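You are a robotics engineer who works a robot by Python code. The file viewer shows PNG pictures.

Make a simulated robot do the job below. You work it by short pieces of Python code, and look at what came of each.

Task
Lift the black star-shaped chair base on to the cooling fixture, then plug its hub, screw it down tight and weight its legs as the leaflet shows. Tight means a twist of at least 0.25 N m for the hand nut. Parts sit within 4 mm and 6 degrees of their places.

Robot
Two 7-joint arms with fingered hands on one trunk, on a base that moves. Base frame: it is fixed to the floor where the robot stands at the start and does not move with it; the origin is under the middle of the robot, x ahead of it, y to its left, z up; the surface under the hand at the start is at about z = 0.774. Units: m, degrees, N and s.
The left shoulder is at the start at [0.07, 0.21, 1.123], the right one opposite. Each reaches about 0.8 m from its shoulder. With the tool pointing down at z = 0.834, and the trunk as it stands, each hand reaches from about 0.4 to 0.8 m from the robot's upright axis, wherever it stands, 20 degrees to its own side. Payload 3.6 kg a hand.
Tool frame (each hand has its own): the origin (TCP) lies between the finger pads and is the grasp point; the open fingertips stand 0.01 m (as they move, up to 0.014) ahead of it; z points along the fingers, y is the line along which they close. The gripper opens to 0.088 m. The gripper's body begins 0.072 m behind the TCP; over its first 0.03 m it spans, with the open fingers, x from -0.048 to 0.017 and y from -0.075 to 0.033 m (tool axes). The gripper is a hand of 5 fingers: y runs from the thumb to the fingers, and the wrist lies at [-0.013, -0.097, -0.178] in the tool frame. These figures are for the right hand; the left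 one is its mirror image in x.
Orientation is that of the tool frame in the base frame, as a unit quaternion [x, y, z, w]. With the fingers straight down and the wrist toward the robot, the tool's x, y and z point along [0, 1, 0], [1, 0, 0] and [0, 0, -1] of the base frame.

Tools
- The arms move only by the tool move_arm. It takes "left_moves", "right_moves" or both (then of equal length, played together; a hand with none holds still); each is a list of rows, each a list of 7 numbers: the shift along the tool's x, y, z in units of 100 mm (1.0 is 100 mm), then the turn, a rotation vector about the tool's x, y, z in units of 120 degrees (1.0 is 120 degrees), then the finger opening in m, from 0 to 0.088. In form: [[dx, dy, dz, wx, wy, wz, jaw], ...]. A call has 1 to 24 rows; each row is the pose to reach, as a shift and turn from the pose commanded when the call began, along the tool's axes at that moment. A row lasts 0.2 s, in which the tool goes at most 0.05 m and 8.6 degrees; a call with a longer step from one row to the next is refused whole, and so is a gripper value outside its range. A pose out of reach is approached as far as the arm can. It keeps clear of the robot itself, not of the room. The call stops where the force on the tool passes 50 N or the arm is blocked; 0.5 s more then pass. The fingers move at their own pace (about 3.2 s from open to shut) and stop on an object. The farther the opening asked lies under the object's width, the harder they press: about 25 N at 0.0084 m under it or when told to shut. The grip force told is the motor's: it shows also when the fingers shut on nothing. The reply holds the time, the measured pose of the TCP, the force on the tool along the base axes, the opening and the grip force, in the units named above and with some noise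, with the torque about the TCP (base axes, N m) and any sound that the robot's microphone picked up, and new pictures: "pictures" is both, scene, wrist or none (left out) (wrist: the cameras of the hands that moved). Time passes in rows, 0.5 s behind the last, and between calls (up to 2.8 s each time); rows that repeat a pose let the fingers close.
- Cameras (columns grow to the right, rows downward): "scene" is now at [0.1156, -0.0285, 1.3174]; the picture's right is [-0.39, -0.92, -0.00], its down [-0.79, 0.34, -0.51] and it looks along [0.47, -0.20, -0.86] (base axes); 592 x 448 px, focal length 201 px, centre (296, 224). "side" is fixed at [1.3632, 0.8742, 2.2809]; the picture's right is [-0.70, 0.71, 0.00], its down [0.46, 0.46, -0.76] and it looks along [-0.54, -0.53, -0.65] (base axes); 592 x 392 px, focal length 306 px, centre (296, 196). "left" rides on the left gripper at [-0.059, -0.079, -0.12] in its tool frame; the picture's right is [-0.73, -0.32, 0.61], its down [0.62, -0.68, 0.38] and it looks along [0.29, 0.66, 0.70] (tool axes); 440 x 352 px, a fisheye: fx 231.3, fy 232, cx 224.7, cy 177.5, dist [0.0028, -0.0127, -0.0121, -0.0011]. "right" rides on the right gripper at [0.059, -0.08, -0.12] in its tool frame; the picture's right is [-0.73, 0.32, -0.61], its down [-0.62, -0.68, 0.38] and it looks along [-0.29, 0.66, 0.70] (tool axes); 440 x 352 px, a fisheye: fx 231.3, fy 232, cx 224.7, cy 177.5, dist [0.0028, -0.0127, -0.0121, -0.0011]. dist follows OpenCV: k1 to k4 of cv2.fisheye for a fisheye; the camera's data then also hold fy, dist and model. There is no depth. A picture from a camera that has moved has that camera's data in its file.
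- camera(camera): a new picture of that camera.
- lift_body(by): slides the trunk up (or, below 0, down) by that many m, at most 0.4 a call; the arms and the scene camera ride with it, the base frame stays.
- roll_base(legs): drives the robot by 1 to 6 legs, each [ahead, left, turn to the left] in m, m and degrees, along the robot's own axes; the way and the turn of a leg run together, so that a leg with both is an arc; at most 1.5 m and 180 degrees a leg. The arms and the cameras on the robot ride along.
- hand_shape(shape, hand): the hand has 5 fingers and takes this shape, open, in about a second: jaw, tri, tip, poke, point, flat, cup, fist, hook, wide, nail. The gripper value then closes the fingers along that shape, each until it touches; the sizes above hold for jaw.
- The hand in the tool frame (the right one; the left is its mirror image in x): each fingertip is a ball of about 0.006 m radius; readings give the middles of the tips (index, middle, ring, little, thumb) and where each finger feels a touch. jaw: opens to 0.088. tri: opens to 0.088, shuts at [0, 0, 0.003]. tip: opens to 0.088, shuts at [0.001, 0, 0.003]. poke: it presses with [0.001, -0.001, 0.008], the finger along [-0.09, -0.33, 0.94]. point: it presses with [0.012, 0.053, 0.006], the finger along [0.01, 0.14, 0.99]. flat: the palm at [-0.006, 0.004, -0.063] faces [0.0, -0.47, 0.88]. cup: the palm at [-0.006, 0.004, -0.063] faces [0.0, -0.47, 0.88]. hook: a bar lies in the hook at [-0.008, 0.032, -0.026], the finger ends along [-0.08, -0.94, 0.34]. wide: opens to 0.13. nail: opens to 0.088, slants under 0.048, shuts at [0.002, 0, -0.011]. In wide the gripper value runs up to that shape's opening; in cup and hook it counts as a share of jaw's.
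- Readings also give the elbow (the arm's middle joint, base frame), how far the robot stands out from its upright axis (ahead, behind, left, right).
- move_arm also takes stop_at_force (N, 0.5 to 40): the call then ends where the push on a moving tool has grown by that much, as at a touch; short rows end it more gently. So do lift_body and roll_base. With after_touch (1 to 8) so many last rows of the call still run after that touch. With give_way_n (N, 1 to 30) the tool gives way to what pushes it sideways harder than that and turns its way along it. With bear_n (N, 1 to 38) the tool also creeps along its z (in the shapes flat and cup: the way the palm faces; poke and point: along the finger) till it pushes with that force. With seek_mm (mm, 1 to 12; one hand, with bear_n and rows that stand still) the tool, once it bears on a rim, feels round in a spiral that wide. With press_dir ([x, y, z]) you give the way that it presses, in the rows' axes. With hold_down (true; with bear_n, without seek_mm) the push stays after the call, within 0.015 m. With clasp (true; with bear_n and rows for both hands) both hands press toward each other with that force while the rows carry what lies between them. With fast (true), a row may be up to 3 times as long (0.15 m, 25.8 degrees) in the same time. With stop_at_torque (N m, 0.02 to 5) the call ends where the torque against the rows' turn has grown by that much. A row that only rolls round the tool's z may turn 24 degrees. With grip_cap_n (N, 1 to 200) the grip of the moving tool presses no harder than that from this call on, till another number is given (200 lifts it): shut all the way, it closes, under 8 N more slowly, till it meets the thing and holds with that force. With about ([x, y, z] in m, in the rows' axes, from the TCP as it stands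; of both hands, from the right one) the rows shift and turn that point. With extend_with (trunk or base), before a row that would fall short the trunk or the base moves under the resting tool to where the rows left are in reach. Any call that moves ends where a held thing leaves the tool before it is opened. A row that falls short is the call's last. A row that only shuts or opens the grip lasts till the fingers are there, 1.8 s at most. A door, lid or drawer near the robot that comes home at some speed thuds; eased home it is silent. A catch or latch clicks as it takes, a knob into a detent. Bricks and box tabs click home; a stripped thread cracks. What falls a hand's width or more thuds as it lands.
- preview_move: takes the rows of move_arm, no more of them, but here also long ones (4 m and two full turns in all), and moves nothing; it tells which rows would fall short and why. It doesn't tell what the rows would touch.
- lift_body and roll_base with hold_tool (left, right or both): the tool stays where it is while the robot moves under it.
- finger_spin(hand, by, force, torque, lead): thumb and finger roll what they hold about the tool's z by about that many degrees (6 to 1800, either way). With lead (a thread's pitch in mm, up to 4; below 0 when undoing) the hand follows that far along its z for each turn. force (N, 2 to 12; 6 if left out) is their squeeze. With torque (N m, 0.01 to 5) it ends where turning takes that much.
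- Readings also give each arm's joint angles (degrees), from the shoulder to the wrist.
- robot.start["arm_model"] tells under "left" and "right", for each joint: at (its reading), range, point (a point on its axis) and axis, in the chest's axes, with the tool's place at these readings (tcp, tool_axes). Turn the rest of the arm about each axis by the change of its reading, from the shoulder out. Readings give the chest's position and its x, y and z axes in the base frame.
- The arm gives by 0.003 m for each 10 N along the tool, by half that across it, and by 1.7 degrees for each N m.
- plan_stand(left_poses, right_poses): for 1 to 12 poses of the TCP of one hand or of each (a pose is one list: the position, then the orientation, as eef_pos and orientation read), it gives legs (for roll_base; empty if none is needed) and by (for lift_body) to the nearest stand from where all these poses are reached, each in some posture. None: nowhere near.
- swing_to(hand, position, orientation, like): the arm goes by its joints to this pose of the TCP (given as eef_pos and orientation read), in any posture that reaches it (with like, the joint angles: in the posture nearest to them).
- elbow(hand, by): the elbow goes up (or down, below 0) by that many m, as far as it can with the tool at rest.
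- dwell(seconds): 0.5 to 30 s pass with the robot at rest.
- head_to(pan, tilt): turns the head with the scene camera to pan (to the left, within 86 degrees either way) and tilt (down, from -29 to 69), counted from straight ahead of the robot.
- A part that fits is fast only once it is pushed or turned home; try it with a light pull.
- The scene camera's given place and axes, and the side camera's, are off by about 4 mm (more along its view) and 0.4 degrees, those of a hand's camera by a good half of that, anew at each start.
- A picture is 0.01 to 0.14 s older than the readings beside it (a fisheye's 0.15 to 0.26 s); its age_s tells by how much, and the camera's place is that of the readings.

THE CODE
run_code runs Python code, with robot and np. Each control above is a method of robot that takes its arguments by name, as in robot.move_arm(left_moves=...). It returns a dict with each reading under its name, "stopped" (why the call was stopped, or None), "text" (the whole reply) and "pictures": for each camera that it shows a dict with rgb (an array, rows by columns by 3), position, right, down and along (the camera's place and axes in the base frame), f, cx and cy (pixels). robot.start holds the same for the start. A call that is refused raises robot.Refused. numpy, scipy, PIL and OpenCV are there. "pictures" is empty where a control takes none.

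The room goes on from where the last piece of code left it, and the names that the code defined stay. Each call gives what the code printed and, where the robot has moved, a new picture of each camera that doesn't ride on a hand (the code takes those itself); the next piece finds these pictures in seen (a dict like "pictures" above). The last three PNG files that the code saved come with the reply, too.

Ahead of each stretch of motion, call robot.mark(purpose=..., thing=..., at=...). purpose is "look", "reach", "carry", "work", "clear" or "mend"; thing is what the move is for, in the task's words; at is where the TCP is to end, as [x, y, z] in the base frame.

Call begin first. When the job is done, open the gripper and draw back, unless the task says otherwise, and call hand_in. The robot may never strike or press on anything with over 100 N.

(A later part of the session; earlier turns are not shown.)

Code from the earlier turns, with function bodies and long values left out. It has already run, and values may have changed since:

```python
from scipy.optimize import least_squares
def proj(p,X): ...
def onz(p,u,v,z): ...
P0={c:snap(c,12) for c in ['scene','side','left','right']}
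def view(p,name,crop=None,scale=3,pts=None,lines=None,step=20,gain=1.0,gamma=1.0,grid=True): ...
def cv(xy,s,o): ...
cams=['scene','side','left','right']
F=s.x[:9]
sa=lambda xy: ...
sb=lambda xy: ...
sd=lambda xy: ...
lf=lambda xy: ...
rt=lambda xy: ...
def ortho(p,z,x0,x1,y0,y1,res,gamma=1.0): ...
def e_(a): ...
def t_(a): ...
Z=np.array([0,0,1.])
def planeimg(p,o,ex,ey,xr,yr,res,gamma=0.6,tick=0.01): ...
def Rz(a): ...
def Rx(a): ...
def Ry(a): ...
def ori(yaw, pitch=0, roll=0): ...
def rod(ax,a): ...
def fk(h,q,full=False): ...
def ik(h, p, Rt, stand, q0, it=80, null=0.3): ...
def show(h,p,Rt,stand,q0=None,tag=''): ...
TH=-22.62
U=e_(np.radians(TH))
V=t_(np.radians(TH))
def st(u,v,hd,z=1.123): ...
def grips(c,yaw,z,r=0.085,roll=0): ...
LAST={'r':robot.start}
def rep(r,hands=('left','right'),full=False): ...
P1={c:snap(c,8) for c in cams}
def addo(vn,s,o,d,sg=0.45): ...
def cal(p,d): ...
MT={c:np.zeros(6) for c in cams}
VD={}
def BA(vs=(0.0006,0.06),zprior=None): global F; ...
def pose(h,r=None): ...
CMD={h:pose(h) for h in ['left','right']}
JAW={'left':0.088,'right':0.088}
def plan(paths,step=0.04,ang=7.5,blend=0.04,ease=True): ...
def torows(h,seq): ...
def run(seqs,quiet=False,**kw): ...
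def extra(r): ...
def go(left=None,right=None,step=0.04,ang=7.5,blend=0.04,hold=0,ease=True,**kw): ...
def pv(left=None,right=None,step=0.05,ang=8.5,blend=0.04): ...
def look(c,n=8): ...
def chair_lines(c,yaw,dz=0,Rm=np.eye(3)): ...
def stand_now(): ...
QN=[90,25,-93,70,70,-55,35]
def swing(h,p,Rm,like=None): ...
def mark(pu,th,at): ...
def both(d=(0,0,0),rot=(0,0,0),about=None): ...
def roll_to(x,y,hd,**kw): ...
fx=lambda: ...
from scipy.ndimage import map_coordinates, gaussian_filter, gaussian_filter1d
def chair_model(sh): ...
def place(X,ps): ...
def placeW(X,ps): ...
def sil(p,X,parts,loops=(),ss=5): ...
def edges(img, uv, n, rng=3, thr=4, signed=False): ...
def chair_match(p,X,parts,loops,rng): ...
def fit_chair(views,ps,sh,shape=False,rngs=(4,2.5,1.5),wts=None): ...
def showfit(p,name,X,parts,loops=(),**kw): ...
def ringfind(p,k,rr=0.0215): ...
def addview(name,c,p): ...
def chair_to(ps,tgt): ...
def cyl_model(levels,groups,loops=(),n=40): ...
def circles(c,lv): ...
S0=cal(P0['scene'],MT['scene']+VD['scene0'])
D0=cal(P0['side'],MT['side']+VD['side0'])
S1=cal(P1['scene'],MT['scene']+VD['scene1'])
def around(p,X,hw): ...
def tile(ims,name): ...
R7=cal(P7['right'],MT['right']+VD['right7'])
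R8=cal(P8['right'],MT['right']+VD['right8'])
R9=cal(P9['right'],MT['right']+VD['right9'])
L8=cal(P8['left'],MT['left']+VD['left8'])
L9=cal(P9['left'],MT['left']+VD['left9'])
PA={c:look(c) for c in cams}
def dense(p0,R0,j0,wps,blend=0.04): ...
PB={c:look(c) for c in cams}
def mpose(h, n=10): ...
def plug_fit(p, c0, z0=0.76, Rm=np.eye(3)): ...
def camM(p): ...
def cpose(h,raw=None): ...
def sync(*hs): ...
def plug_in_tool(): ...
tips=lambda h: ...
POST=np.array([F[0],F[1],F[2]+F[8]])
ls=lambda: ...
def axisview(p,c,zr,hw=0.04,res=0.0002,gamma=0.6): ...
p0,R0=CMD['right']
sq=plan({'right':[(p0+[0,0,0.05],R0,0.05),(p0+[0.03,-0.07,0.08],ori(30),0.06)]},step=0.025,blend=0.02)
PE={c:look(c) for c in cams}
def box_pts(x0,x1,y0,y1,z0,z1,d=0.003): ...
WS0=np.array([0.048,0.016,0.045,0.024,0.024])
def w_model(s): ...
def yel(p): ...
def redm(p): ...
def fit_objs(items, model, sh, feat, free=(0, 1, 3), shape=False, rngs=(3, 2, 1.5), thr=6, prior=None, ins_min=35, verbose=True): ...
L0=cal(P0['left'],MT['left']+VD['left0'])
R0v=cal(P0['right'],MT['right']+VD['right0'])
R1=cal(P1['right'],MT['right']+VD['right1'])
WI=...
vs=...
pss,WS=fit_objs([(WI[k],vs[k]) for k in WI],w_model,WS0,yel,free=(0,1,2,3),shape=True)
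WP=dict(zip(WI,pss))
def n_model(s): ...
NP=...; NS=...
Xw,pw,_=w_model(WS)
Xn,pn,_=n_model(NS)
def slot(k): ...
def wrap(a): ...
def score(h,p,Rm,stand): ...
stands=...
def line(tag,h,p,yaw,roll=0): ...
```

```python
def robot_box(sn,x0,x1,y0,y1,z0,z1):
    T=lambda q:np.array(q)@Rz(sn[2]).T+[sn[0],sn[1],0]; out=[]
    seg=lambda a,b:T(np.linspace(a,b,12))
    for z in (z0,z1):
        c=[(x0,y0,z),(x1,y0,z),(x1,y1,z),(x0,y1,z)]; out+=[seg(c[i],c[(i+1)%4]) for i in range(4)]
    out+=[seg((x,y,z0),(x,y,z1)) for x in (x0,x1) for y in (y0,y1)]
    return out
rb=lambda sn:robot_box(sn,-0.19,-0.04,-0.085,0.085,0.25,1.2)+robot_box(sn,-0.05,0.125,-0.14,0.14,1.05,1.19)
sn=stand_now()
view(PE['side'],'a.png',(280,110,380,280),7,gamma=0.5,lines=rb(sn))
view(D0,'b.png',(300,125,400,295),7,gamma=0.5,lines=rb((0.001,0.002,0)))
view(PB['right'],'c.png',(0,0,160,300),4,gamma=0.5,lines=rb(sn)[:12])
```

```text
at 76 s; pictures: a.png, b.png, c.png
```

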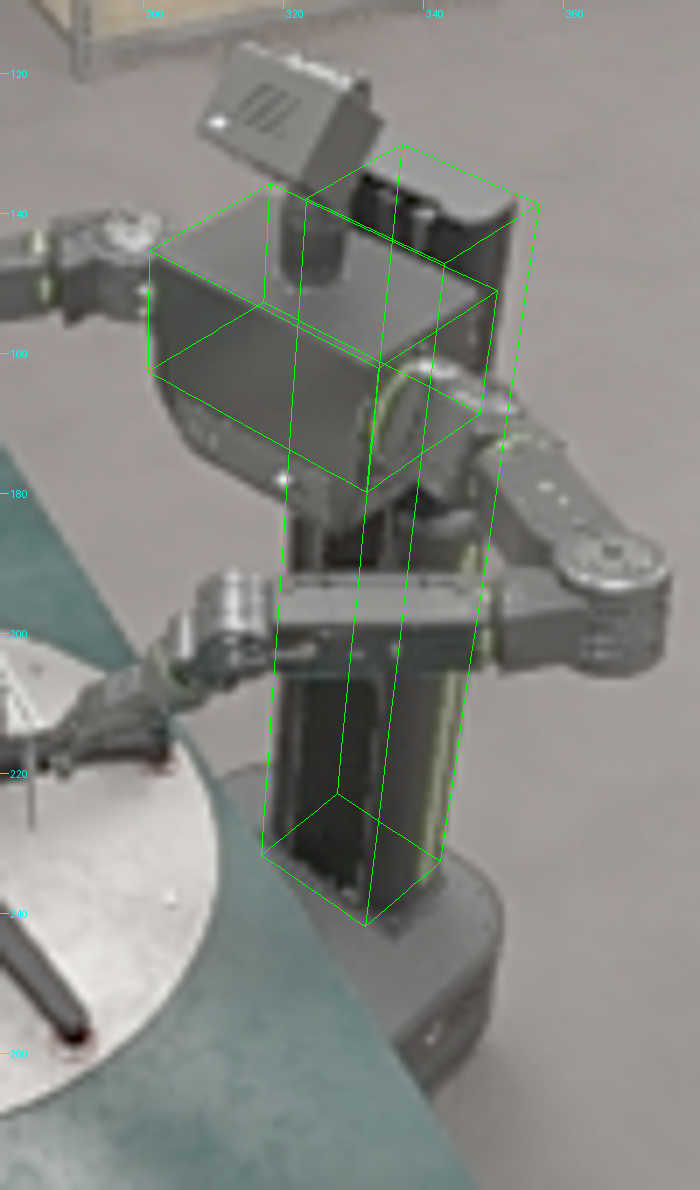

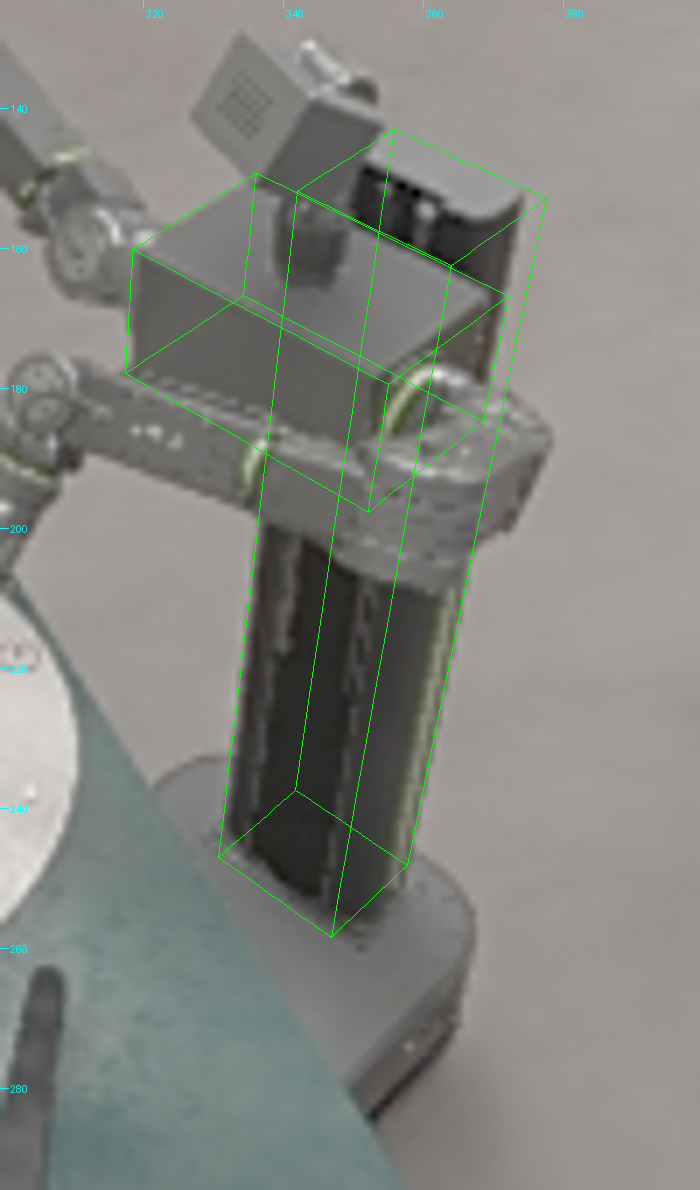

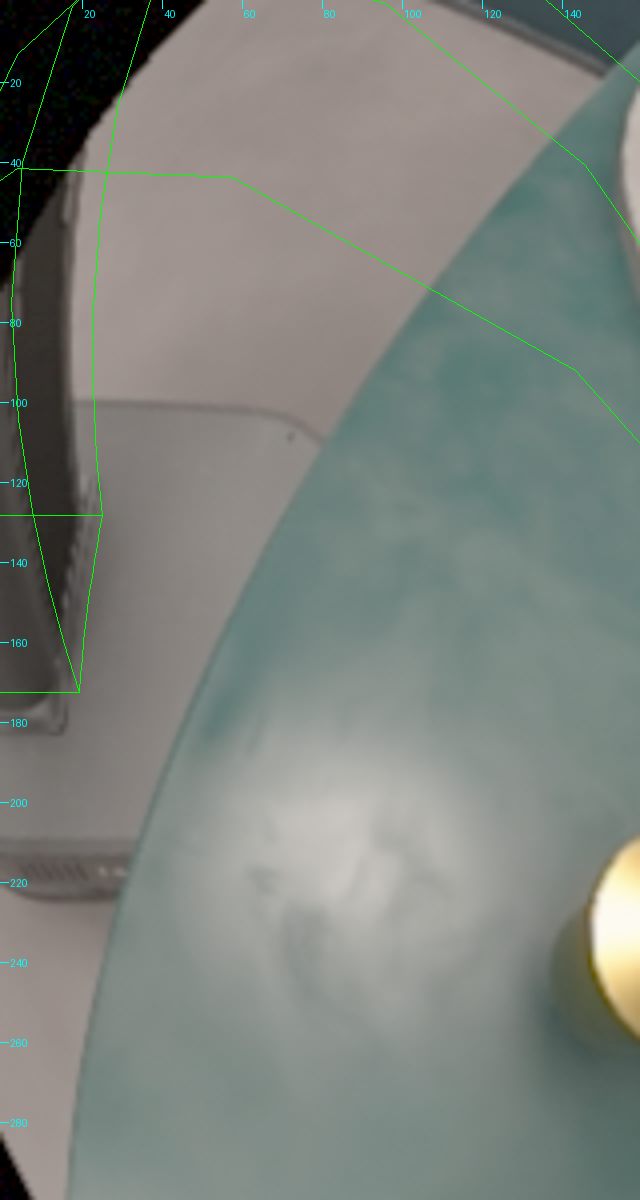

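```python
sB=(0.075,-0.215,0.2,1.121); print(np.array([sB[0],sB[1],0])@U,np.array([sB[0],sB[1],0])@V)
qr=LAST['r']['right_joint angles']
for y in (-20,-10,5): show('right',NP[:3]-[0,0,0.003],ori(y),sB,qr,'nut %d'%y)
for y in (-20,20,50,80,120): show('right',POST+[0,0,0.02],ori(y),sB,qr,'post %d'%y)
show('right',WP[5][:3]-[0,0,0.008],ori(41.4),sB,qr,'W5'); 
for z in (0.87,0.98): show('right',slot(1)[0]+[0,0,z],ori(49.3),sB,qr,'slot1')
q,e,mg,_=ik('right',NP[:3]-[0,0,0.003],ori(-10),sB,qr)
if e<0.001 and q[3]>25:
    mark('reach','hand nut',NP[:3]-[0,0,0.003])
    r=roll_to(*sB[:3])
    r=robot.hand_shape(shape='tip',hand='right'); rep(r,('right',)); print(r['right_fingertips']); JAW['right']=0.088
    sync()
    path=[(NP[:3]+[-0.01,0.06,0.15],ori(0),0.064),(NP[:3]+[0,0,0.07],ori(-10),0.062),(NP[:3]+[0,0,0.022],ori(-10),0.062)]
    r=pv(right=path+[(NP[:3]+[0,0,-0.004],ori(-10))])
    if 'short' not in r['text']:
        r=go(right=path,step=0.035,blend=0.04); print(r['right_fingertips'],cpose('right')[0])
    PF={c:look(c) for c in cams}
    nl=[(0.023,0),(0.023,-0.013),(0.015,-0.027),(0.006,0)]
    view(PF['right'],'a.png',around(PF['right'],NP[:3],50),10,gamma=0.7,lines=circles(NP,nl))
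    view(PF['right'],'b.png',None,2.5,gamma=0.7)
    view(PF['left'],'c.png',None,2.5,gamma=0.7,pts=fx())
```

```text
0.15192347672330794 -0.16961502651682284
nut -20 right [ 65.  50. -79.  67.  50. -49.  51.] err 0.000 margin 32 elbow [ 0.35 -0.64  1.04]
nut -10 right [ 64.  51. -77.  65.  58. -44.  35.] err 0.000 margin 37 elbow [ 0.34 -0.64  1.03]
nut 5 right [ 63.  51. -74.  61.  74. -40.   6.] err 0.000 margin 41 elbow [ 0.34 -0.64  1.03]
post -20 right [ 127.   13. -126.  119.   77.  -70.  124.] err 0.000 margin 11 elbow [ 0.4  -0.47  1.29]
post 20 right [ 109.   35. -109.  125.   61.  -63.   80.] err 0.000 margin 18 elbow [ 0.4  -0.58  1.2 ]
post 50 right [ 94.  43. -93. 120.  73. -56.  33.] err 0.000 margin 24 elbow [ 0.39 -0.61  1.14]
post 80 right [ 89.  42. -88. 109. 100. -56. -16.] err 0.000 margin 25 elbow [ 0.39 -0.61  1.12]
post 120 right [ 95.  32. -96.  91. 129. -71. -69.] err 0.000 margin 10 elbow [ 0.42 -0.56  1.14]
W5 right [  72.  116. -109.  119.  121.  -31.  -68.] err 0.000 margin 25 elbow [ 0.04 -0.71  1.15]
slot1 right [ 65.  73. -81. 141.  59. -52.  25.] err 0.000 margin 3 elbow [ 0.25 -0.71  1.08]
slot1 right [ 95.  74. -86. 143.  84. -60.  24.] err 0.000 margin 1 elbow [ 0.26 -0.71  1.13]
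t 78.1 stopped None base [0.0721, -0.2133, -0.0] chest z 1.1216
  left [ 0.5684 -0.0362  0.9928] ypr [-55.2   0.1   0.3] F [-0.8, 0.4, -0.3] T [0.0, 0.01, -0.04] open 0.0612 grip 0.0 q [ 114.   61. -110.  112.  106.  -50.   -8.]
  right [ 0.6913 -0.3432  0.9799] ypr [30.1 -0.   0. ] F [-0.7, -0.1, 1.2] T [0.03, 0.03, -0.05] open 0.0596 grip 0.3 q [ 87.  40. -79.  88.  75. -64.  20.]
t 79.0 stopped None base [0.0721, -0.2133, -0.0] chest z 1.121
  right [ 0.6916 -0.3444  0.9786] ypr [30.1 -0.   0. ] F [0.5, -1.4, -0.1] T [-0.03, 0.0, -0.01] open 0.0774 grip 0.1 q [ 87.  40. -79.  88.  75. -64.  20.]
[[0.0012, 0.0492, 0.0026], [-0.0078, -0.0034, -0.0391], [-0.0205, -0.0056, -0.0453], [-0.0309, -0.0058, -0.0519], [-0.0003, -0.05, 0.0013]]
8 rows: every row is in reach
right fingertips at the last pose, as now bent (base frame): [[0.772, -0.616, 0.783], [0.719, -0.616, 0.824], [0.714, -0.629, 0.831], [0.713, -0.637, 0.837], [0.674, -0.6, 0.784]]
   right err mm [2.2 1.1 1.9] deg [ 0.24 -0.1   0.02]
t 82.7 stopped None base [0.0721, -0.2133, -0.0] chest z 1.1213
  right [ 0.7243 -0.6078  0.8115] ypr [-10.    0.1   0.2] F [0.2, 0.7, 1.1] T [-0.01, 0.01, 0.0] open 0.0621 grip 0.1 q [ 71.  53. -84.  68.  61. -45.  36.]
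    right joints allow a turn about the tool's z of : [80.0, -50.0]
[[-0.0004, 0.0367, 0.0033], [-0.0073, -0.0026, -0.0403], [-0.0209, -0.0058, -0.0471], [-0.0308, -0.0071, -0.0527], [-0.0001, -0.0383, 0.0021]] [ 0.7244 -0.6059  0.8099]
at 83 s; pictures: scene, side, a.png, b.png, c.png
```

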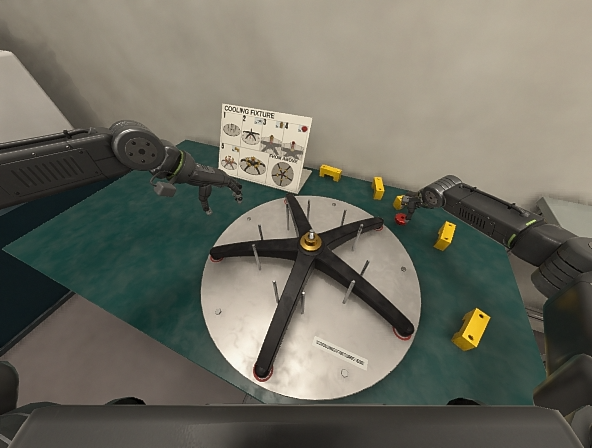

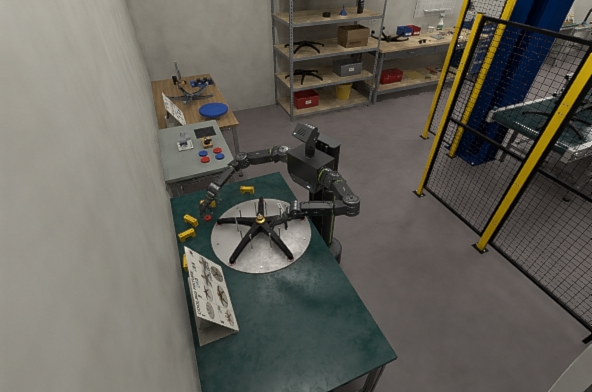

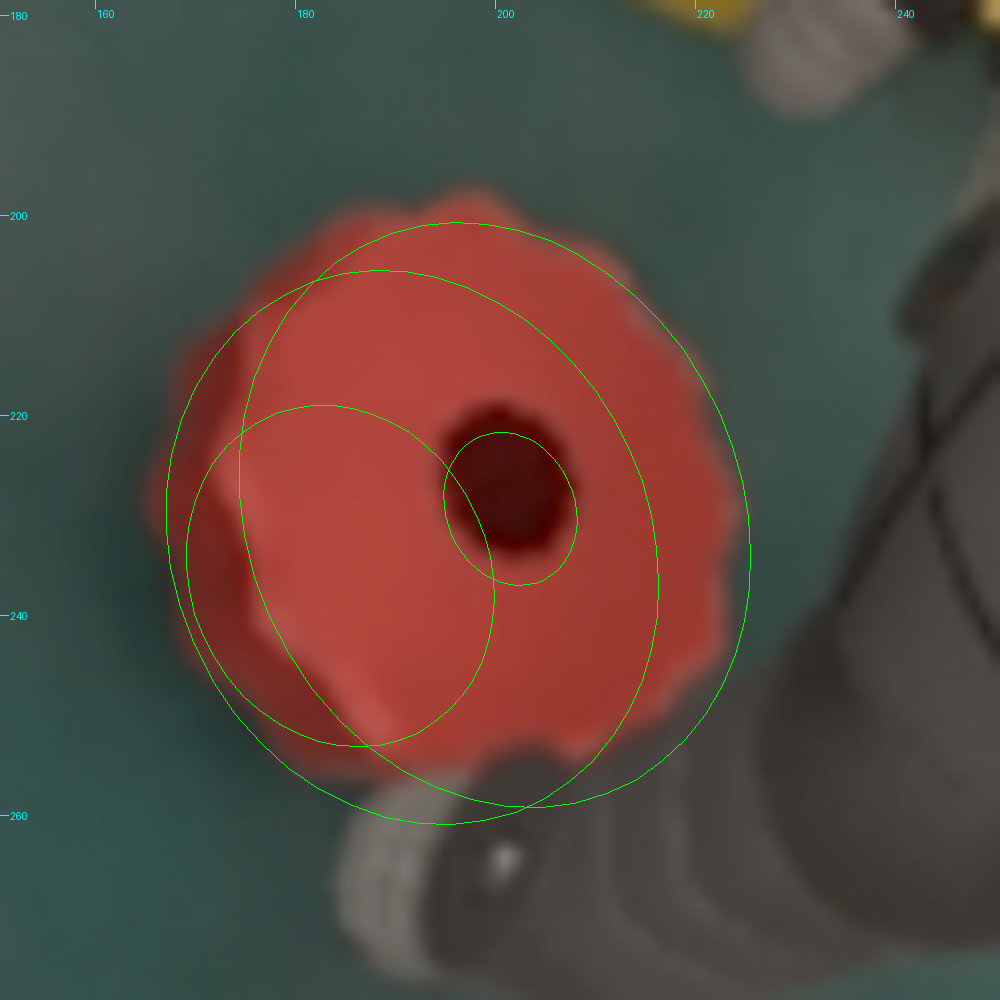

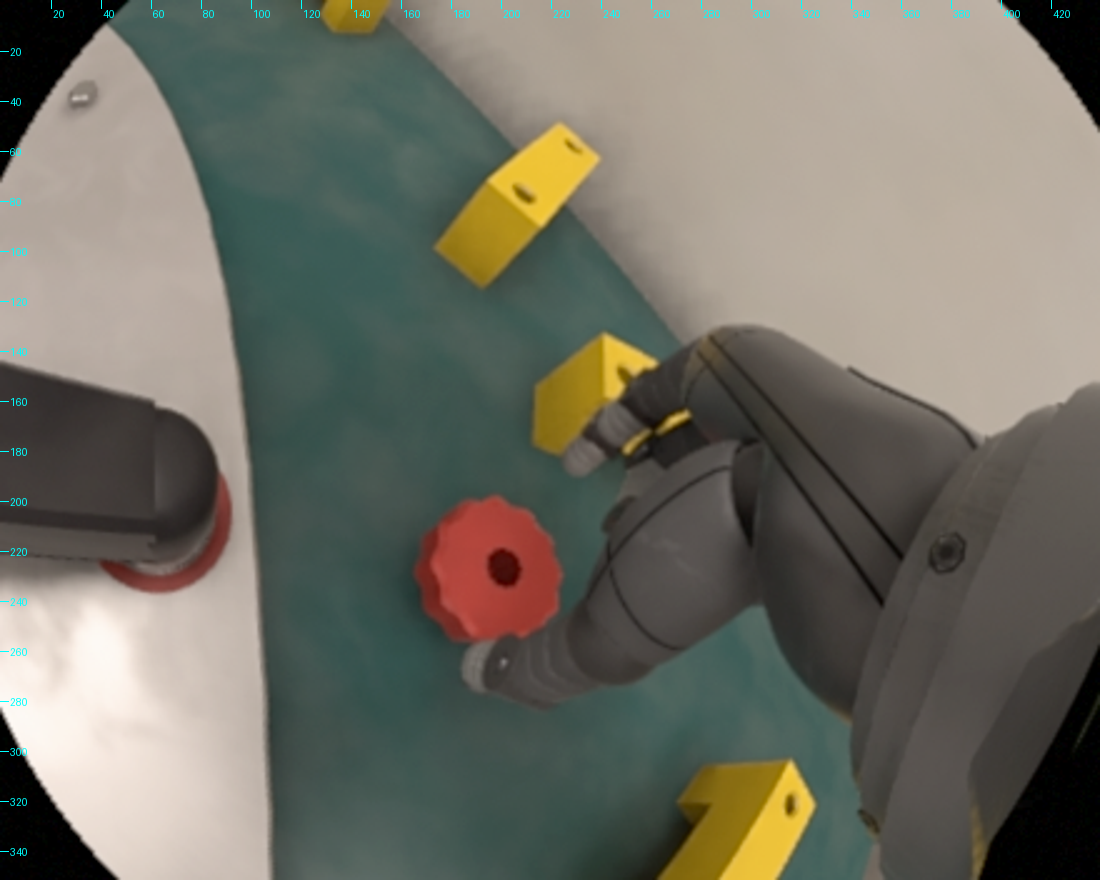

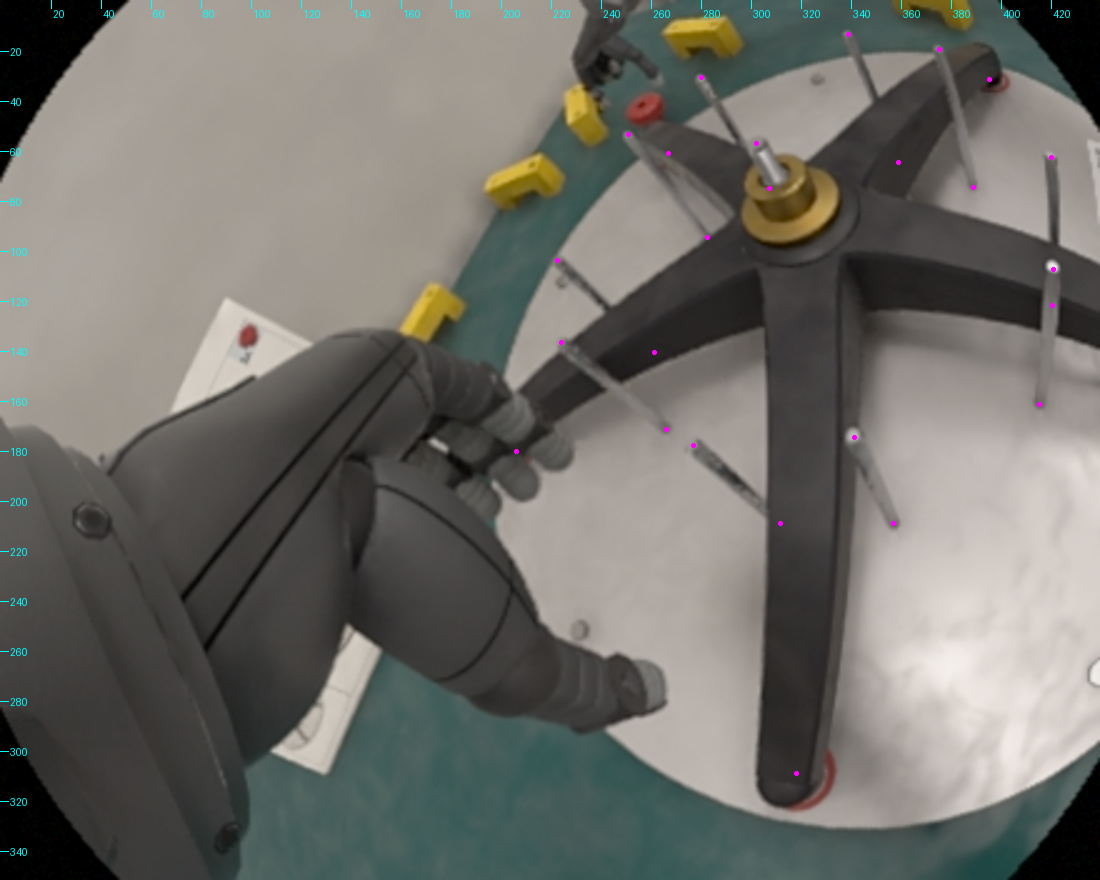

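```python
cr=[int(v) for v in around(PF['right'],NP[:3],50)]
print(onz(PF['right'],*cv((508,481),10,cr),0.7885))
(NP2,),_=fit_objs([(NP,[PF['right']])],n_model,NS,redm,free=(0,1),rngs=(6,4,3),ins_min=20); print(NP2)
sync('right'); g=NP2[:3]-[0,0,0.0035]
mark('reach','hand nut',g)
r=go(right=[(g+[0,0,0.013],ori(-10),0.058),(g,ori(-10),0.056)],step=0.007)
def nut_in_tool(ps,free=(0,1)):
    p,Rm=cpose('right'); v=look('right'); (q,),_=fit_objs([(ps,[v])],n_model,NS,redm,free=free,rngs=(6,4,3),ins_min=20,verbose=False); return Rm.T@(q[:3]-p),q,v
e,q,v=nut_in_tool(NP2); print('nut top in tool',e)
if abs(e[0])<0.002 and abs(e[1])<0.003 and -0.0065<e[2]<-0.001:
    r=run({'right':[(*CMD['right'],0.0)]*2},grip_cap_n=6); print(r['right_fingertips'])
    e,q,v=nut_in_tool(q); print('nut top in tool',e)
view(v,'a.png',around(v,NP[:3],60),8,gamma=0.7,lines=circles(q,nl),pts=tips('right'))
```

```text
[ 0.7236 -0.6075  0.7885]
[(49, 0.59)]
[ 0.7233 -0.6068  0.7876  0.      0.      0.    ]
   right err mm [-1.  -3.5  0.9] deg [-0.25 -0.06  0.02]
t 84.3 stopped None base [0.0721, -0.2133, -0.0] chest z 1.1213
  right [ 0.7223 -0.6103  0.785 ] ypr [-10.    0.1  -0.2] F [0.6, 0.2, 0.2] T [0.02, -0.01, 0.0] open 0.0573 grip 0.0 q [ 68.  51. -84.  66.  60. -42.  37.]
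    right joints allow a turn about the tool's z of : [80.0, -50.0]
nut top in tool [ 0.0001 -0.0015 -0.004 ]
   right err mm [-1.  -3.4  0.7] deg [-0.25 -0.06  0.02]
t 86.2 stopped None base [0.0721, -0.2133, -0.0] chest z 1.1213
  right [ 0.7223 -0.6102  0.7848] ypr [-10.    0.1  -0.2] F [-0.2, -0.3, -0.8] T [-0.04, 0.01, 0.0] open 0.0423 grip 6.1 q [ 68.  51. -84.  66.  60. -42.  37.]
    left_mean force : [-0.08, 0.06, -0.13]
    right_mean force : [0.1, 0.07, -0.02]
    right_touch : [[0.0007, 0.0232, 0.0022], None, None, None, [-0.0011, -0.0249, 0.0019]]
    right joints allow a turn about the tool's z of : [80.0, -50.0]
[[-0.0004, 0.0268, 0.0034], [-0.0065, -0.0032, -0.0466], [-0.0218, -0.006, -0.0519], [-0.0298, -0.0057, -0.0569], [0.0, -0.0297, 0.0017]]
nut top in tool [-0.0001 -0.0028 -0.0042]
at 86 s; pictures: scene, side, a.png
```

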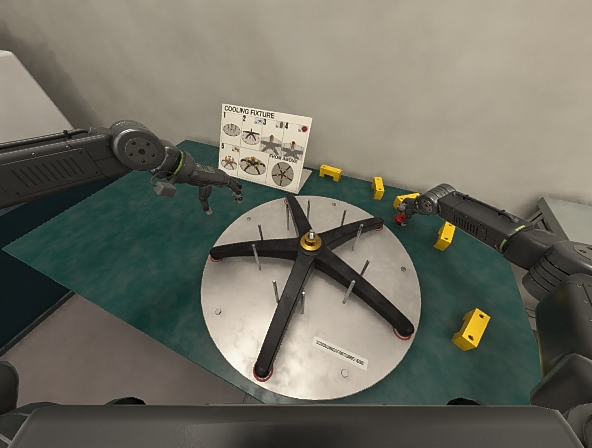

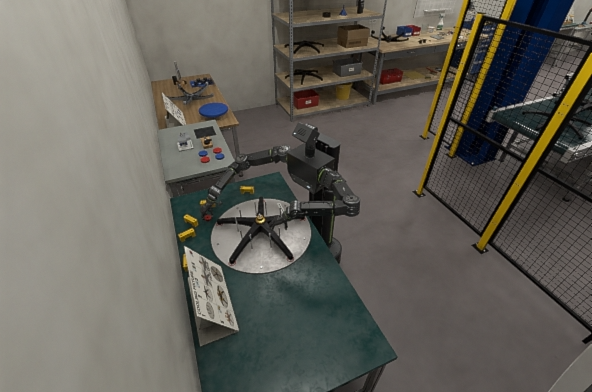

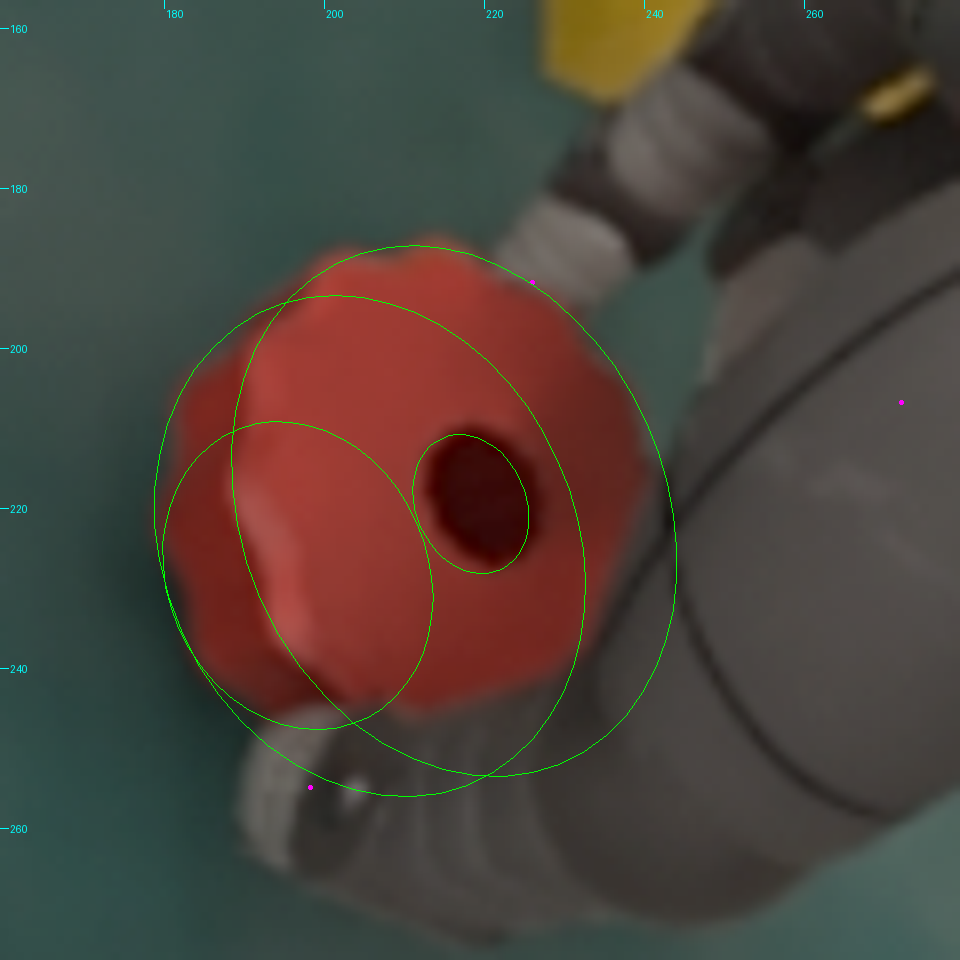

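```python
v0=v; p0=CMD['right'][0]; Ry_=ori(65); off=Ry_@[0,-0.0015,0]
t=POST-off
path=[(p0+[-0.01,0.02,0.14],ori(0)),(t+[0.02,-0.05,0.058],ori(55)),(t+[0,0,0.058],Ry_),(t+[0,0,0.036],Ry_)]
r=pv(right=path)
if 'short' not in r['text']:
    mark('carry','hand nut',t+[0,0,0.02])
    r=go(right=path,step=0.032,blend=0.06)
print(cpose('right')[0],t)
PG={c:look(c) for c in cams}
tile([axisview(PG[c],POST,(0.88,1.0),res=0.00016) for c in ('scene','left','right')],'a.png')
cr=(150,160,270,280); tile([view(v0,None,cr,6,gamma=0.7),view(PG['right'],None,cr,6,gamma=0.7)],'b.png')
```

```text
11 rows: every row is in reach
right fingertips at the last pose, as now bent (base frame): [[0.548, -0.233, 0.963], [0.542, -0.262, 1.013], [0.554, -0.271, 1.018], [0.562, -0.274, 1.023], [0.525, -0.284, 0.964]]
   right err mm [-1.8 -3.7 -0.2] deg [-0.41 -0.26  0.04]
t 91.0 stopped None base [0.0721, -0.2133, -0.0] chest z 1.1215
  right [ 0.5375 -0.2576  0.9671] ypr [65.  -0.3 -0.4] F [0.3, -0.2, -0.6] T [0.01, 0.03, -0.03] open 0.0428 grip 5.7 q [ 84.  43. -78. 115.  84. -62.   8.]
    right_touch : [[0.0014, 0.0228, 0.003], None, None, None, [0.0007, -0.025, 0.0032]]
    right joints allow a turn about the tool's z of : [160.0, -80.0]
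[ 0.5376 -0.2551  0.9668] [ 0.5393 -0.2539  0.9313]
right of picture = [-0.12 -0.99  0.  ]
right of picture = [-0.97 -0.24  0.  ]
right of picture = [ 0.47 -0.88  0.  ]
at 91 s; pictures: scene, side, a.png, b.png
```

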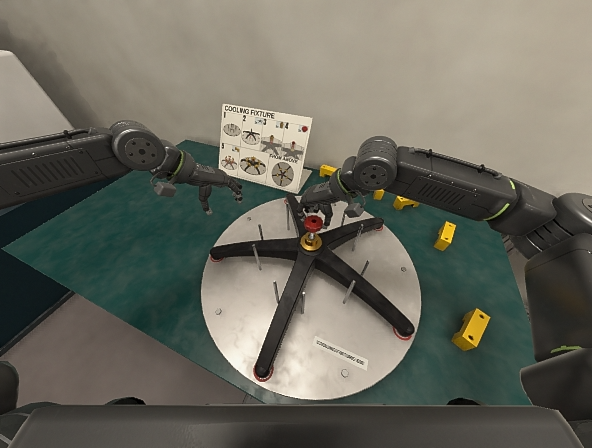

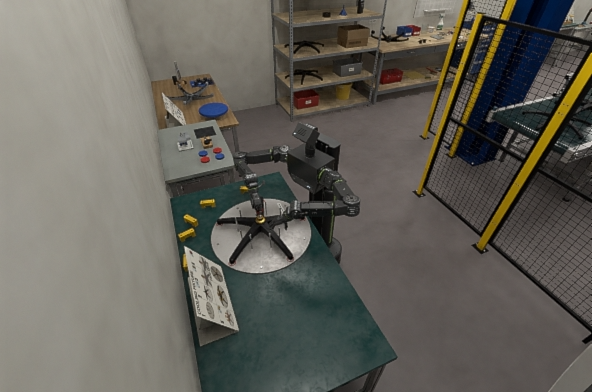

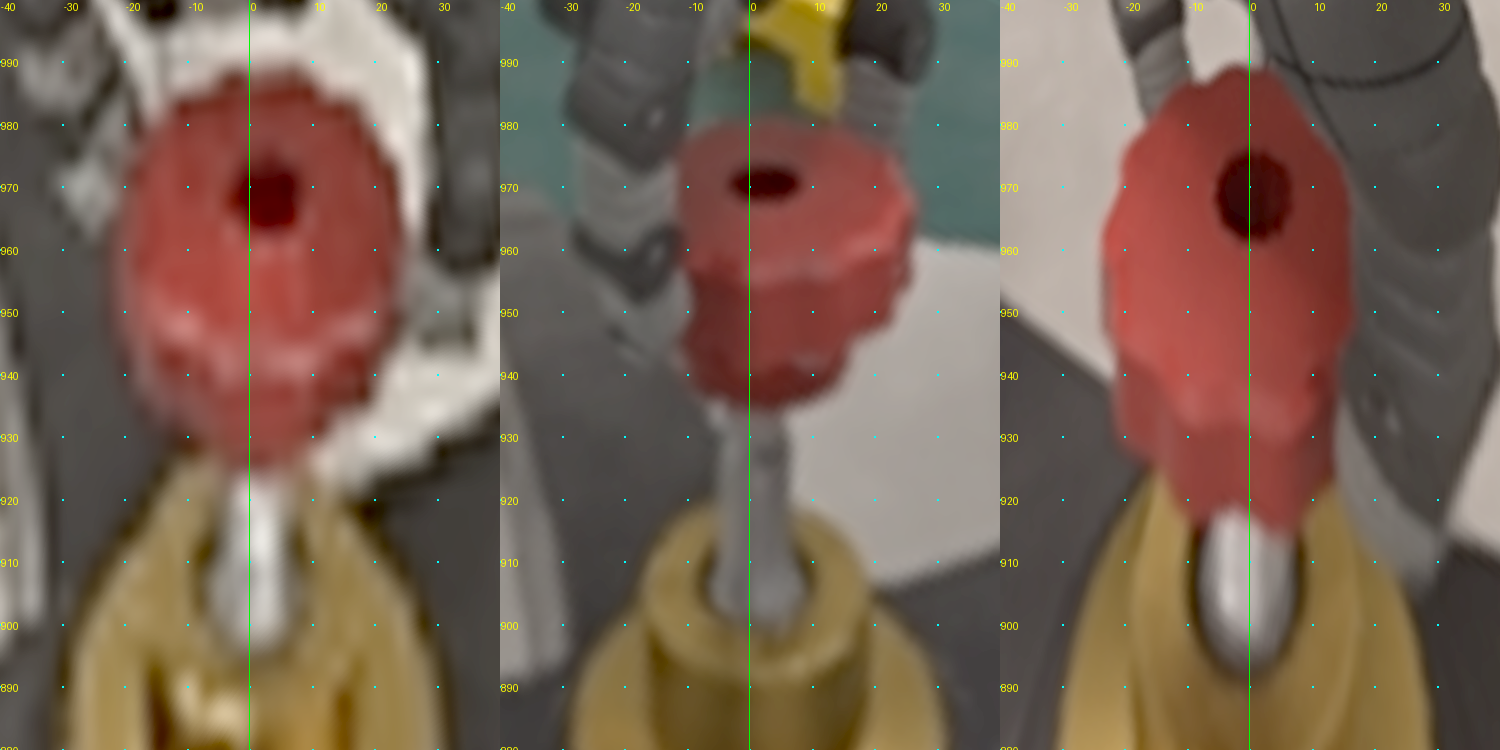

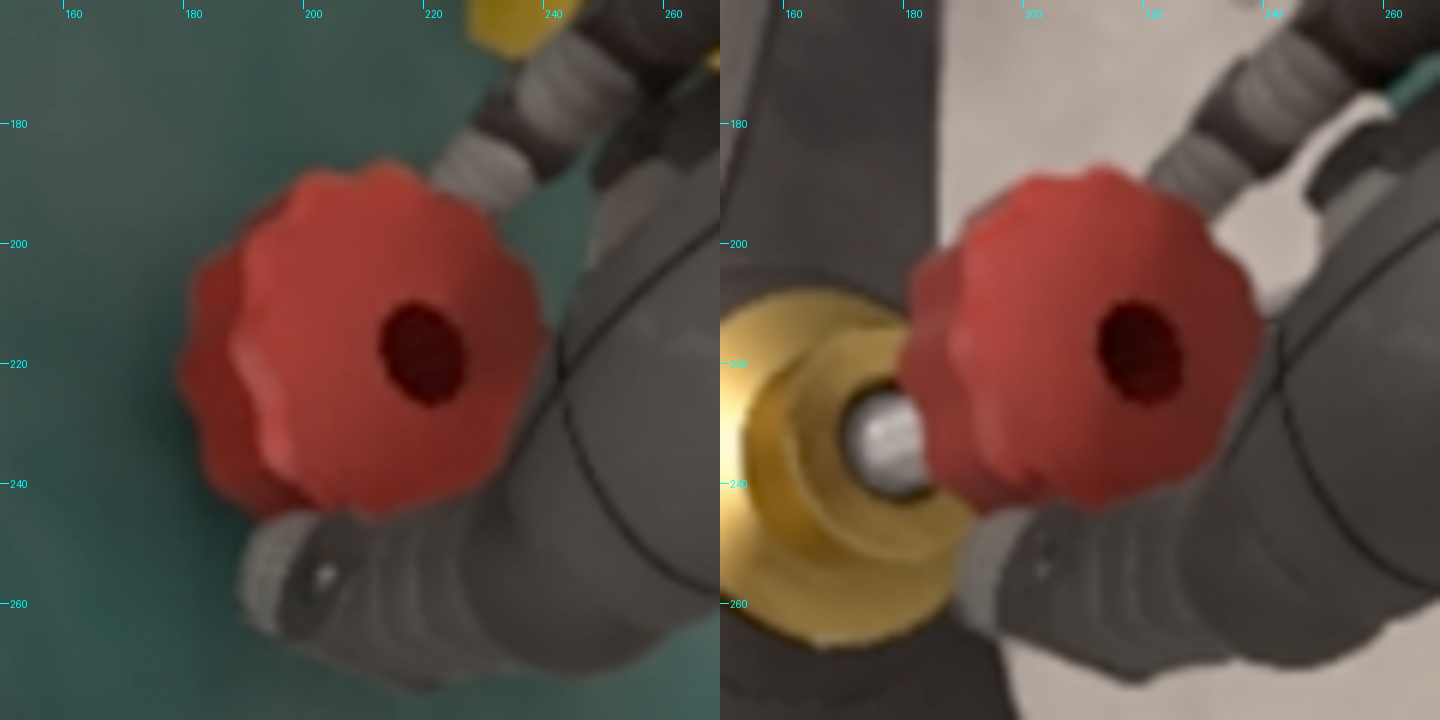

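```python
sync('right'); p0,R0=CMD['right']; R1_=ori(65)
d=np.array([0.0011,0.0017,0])
mark('carry','hand nut',p0+d-[0,0,0.016])
r=go(right=[(p0+d-[0,0,0.006],R1_),(p0+d-[0,0,0.035],R1_)],step=0.0025,blend=0.002,stop_at_force=2.5)
print(cpose('right')[0])
PG={c:look(c) for c in cams}
tile([axisview(PG[c],POST,(0.88,1.0),res=0.00016) for c in ('scene','left','right')],'a.png')
cr=(150,160,270,280); tile([view(v0,None,cr,6,gamma=0.7),view(PG['right'],None,cr,6,gamma=0.7)],'b.png')
```

```text
t 94.3 stopped stopped in row 14 (right hand): the force on the tool changed by as much as was asked; the commanded pose now lies on the row's line, as far along as the tool got base [0.0721, -0.2133, -0.0] chest z 1.1215
  right [ 0.5379 -0.2542  0.9401] ypr [65.6  0.2 -0.3] F [-0.2, -0.2, 0.1] T [-0.06, 0.0, -0.02] open 0.0428 grip 6.2 q [ 81.  43. -80. 115.  81. -60.   7.]
    right_touch : [[0.0008, 0.0235, 0.0034], None, None, None, [-0.0007, -0.0246, 0.0032]]
    right joints allow a turn about the tool's z of : [160.0, -90.0]
    stopped in row 14 (right hand) : the force on the tool changed by as much as was asked; the commanded pose now lies on the row's line, as far along as the tool got
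[ 0.5386 -0.2536  0.9381]
right of picture = [-0.12 -0.99  0.  ]
right of picture = [-0.97 -0.24  0.  ]
right of picture = [ 0.48 -0.88  0.  ]
at 94 s; pictures: scene, side, a.png, b.png
```

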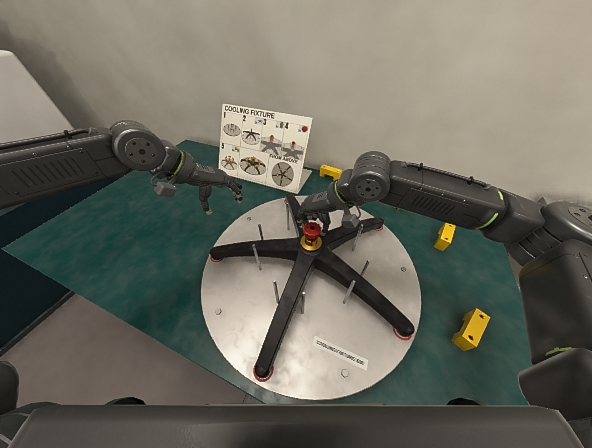

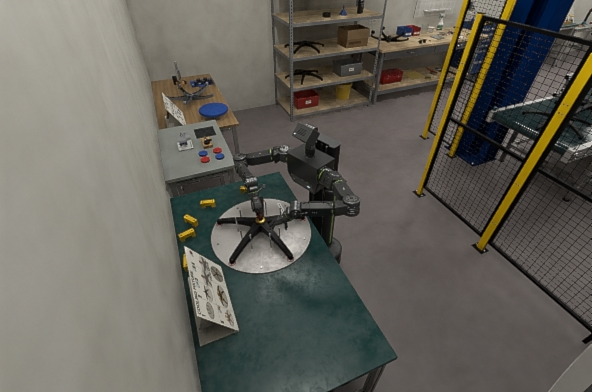

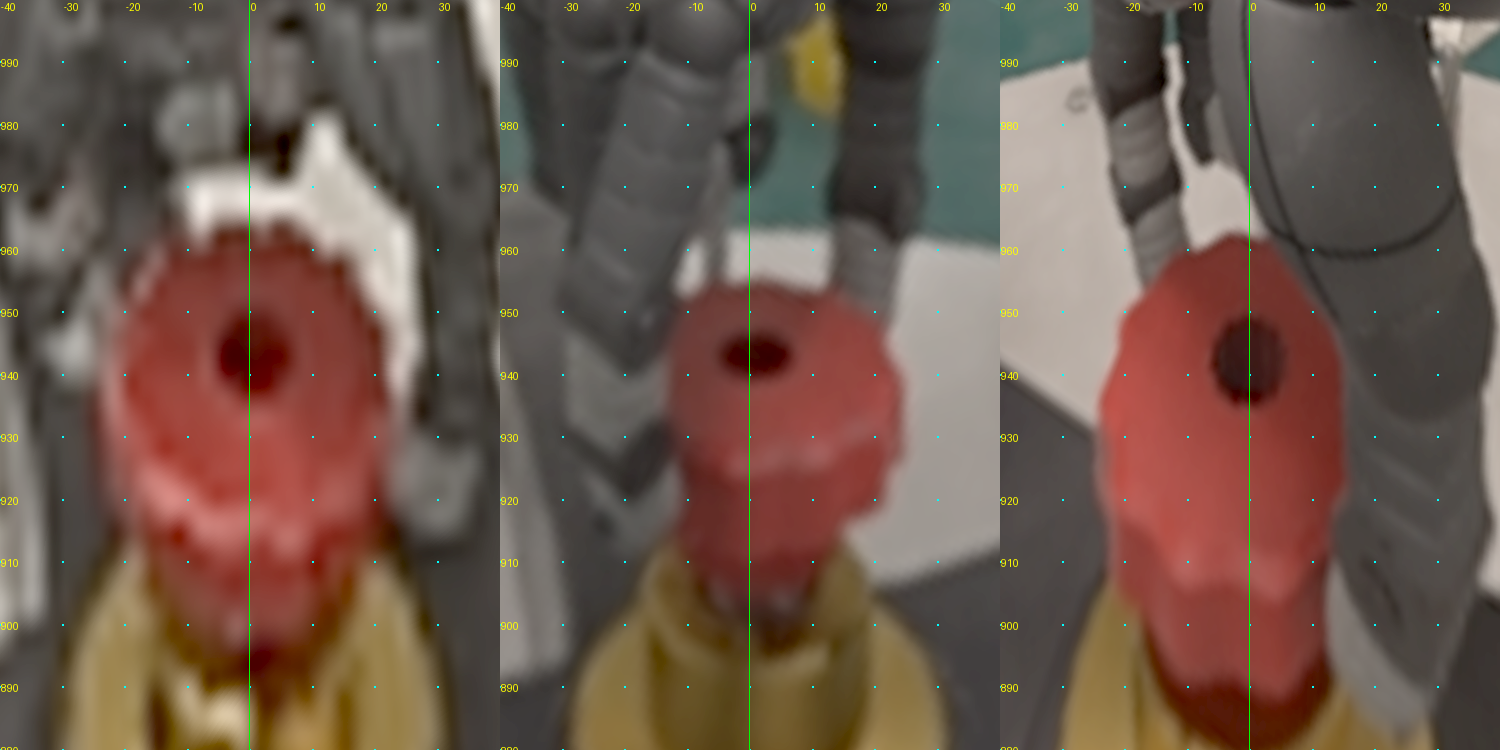

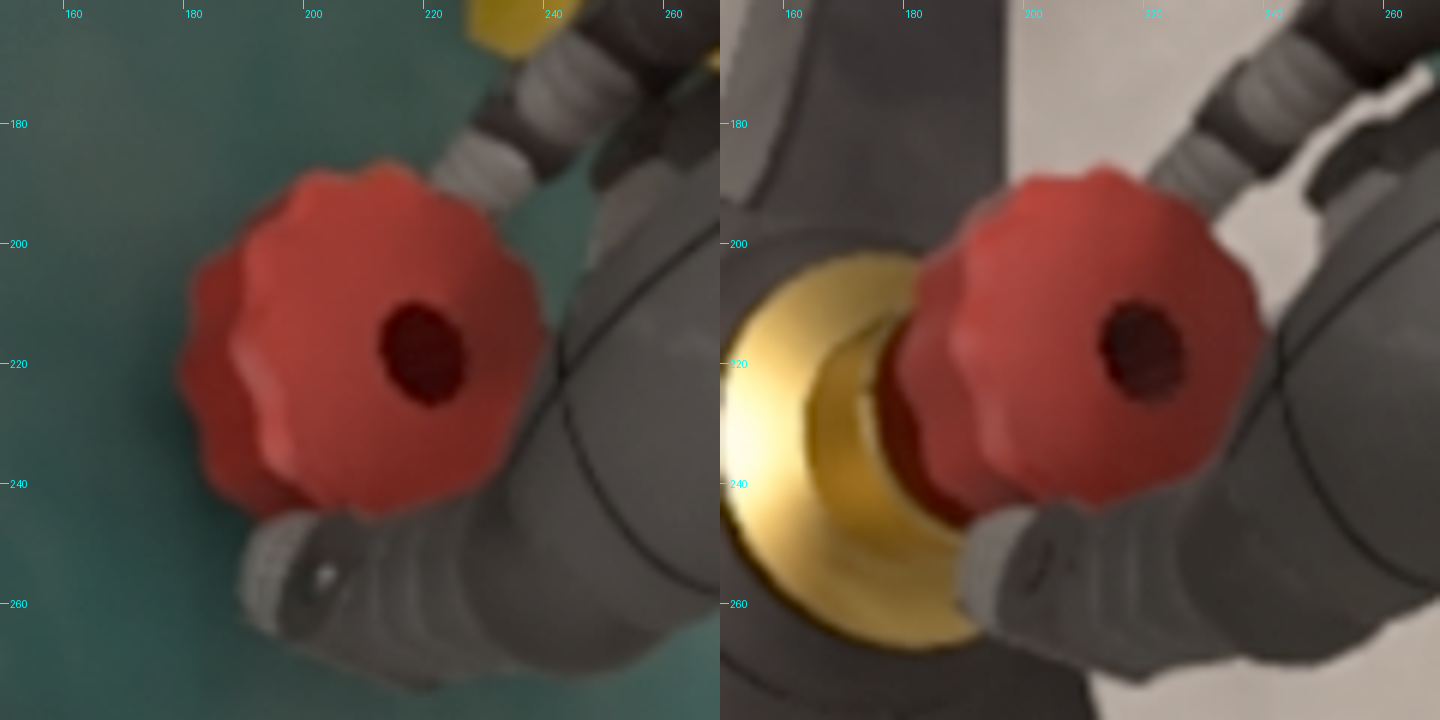

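```python
def nut_z(v=None):
    v=v or look('left'); d=np.r_[POST[:2]-v['position'][:2],0]; d/=np.linalg.norm(d); ex=np.cross(d,Z)
    xs=np.arange(-0.009,0.011,0.0002); zs=np.arange(0.925,0.952,0.0002); Xg,Zg=np.meshgrid(xs,zs)
    uv=proj(v,np.r_[POST[:2],0]+Xg.ravel()[:,None]*ex+Zg.ravel()[:,None]*Z)
    a=map_coordinates(v['rgb'].astype(float).sum(2),uv.T[::-1],order=1); w=np.clip((np.median(a)+a.min())/2-a,0,None)
    return round((w*Xg.ravel()).sum()/w.sum(),4),round((w*Zg.ravel()).sum()/w.sum(),4)
print(nut_z())
mark('work','hand nut',CMD['right'][0]-[0,0,0.008])
r=robot.finger_spin(hand='right',by=360,force=6,torque=0.3,lead=1.75); rep(r,('right',)); extra(r)
print(nut_z(),cpose('right')[0])
PG={c:look(c) for c in cams}
tile([axisview(PG[c],POST,(0.88,1.0),res=0.00016) for c in ('scene','left','right')],'a.png')
```

```text
(np.float64(0.0009), np.float64(0.9433))
t 120.6 stopped None base [0.0721, -0.2133, -0.0] chest z 1.1215
  right [ 0.5385 -0.2545  0.9376] ypr [65.6  0.2 -0.3] F [-0.2, -0.5, -0.7] T [0.01, -0.01, -0.03] open 0.0585 grip 0.1 q [ 81.  43. -80. 115.  81. -60.   7.]
    fingers rolled : 359.0
    strokes : 13
(np.float64(0.001), np.float64(0.9407)) [ 0.538  -0.2532  0.937 ]
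right of picture = [-0.12 -0.99  0.  ]
right of picture = [-0.97 -0.24  0.  ]
right of picture = [ 0.48 -0.88  0.  ]
at 121 s; pictures: scene, side, a.png
```

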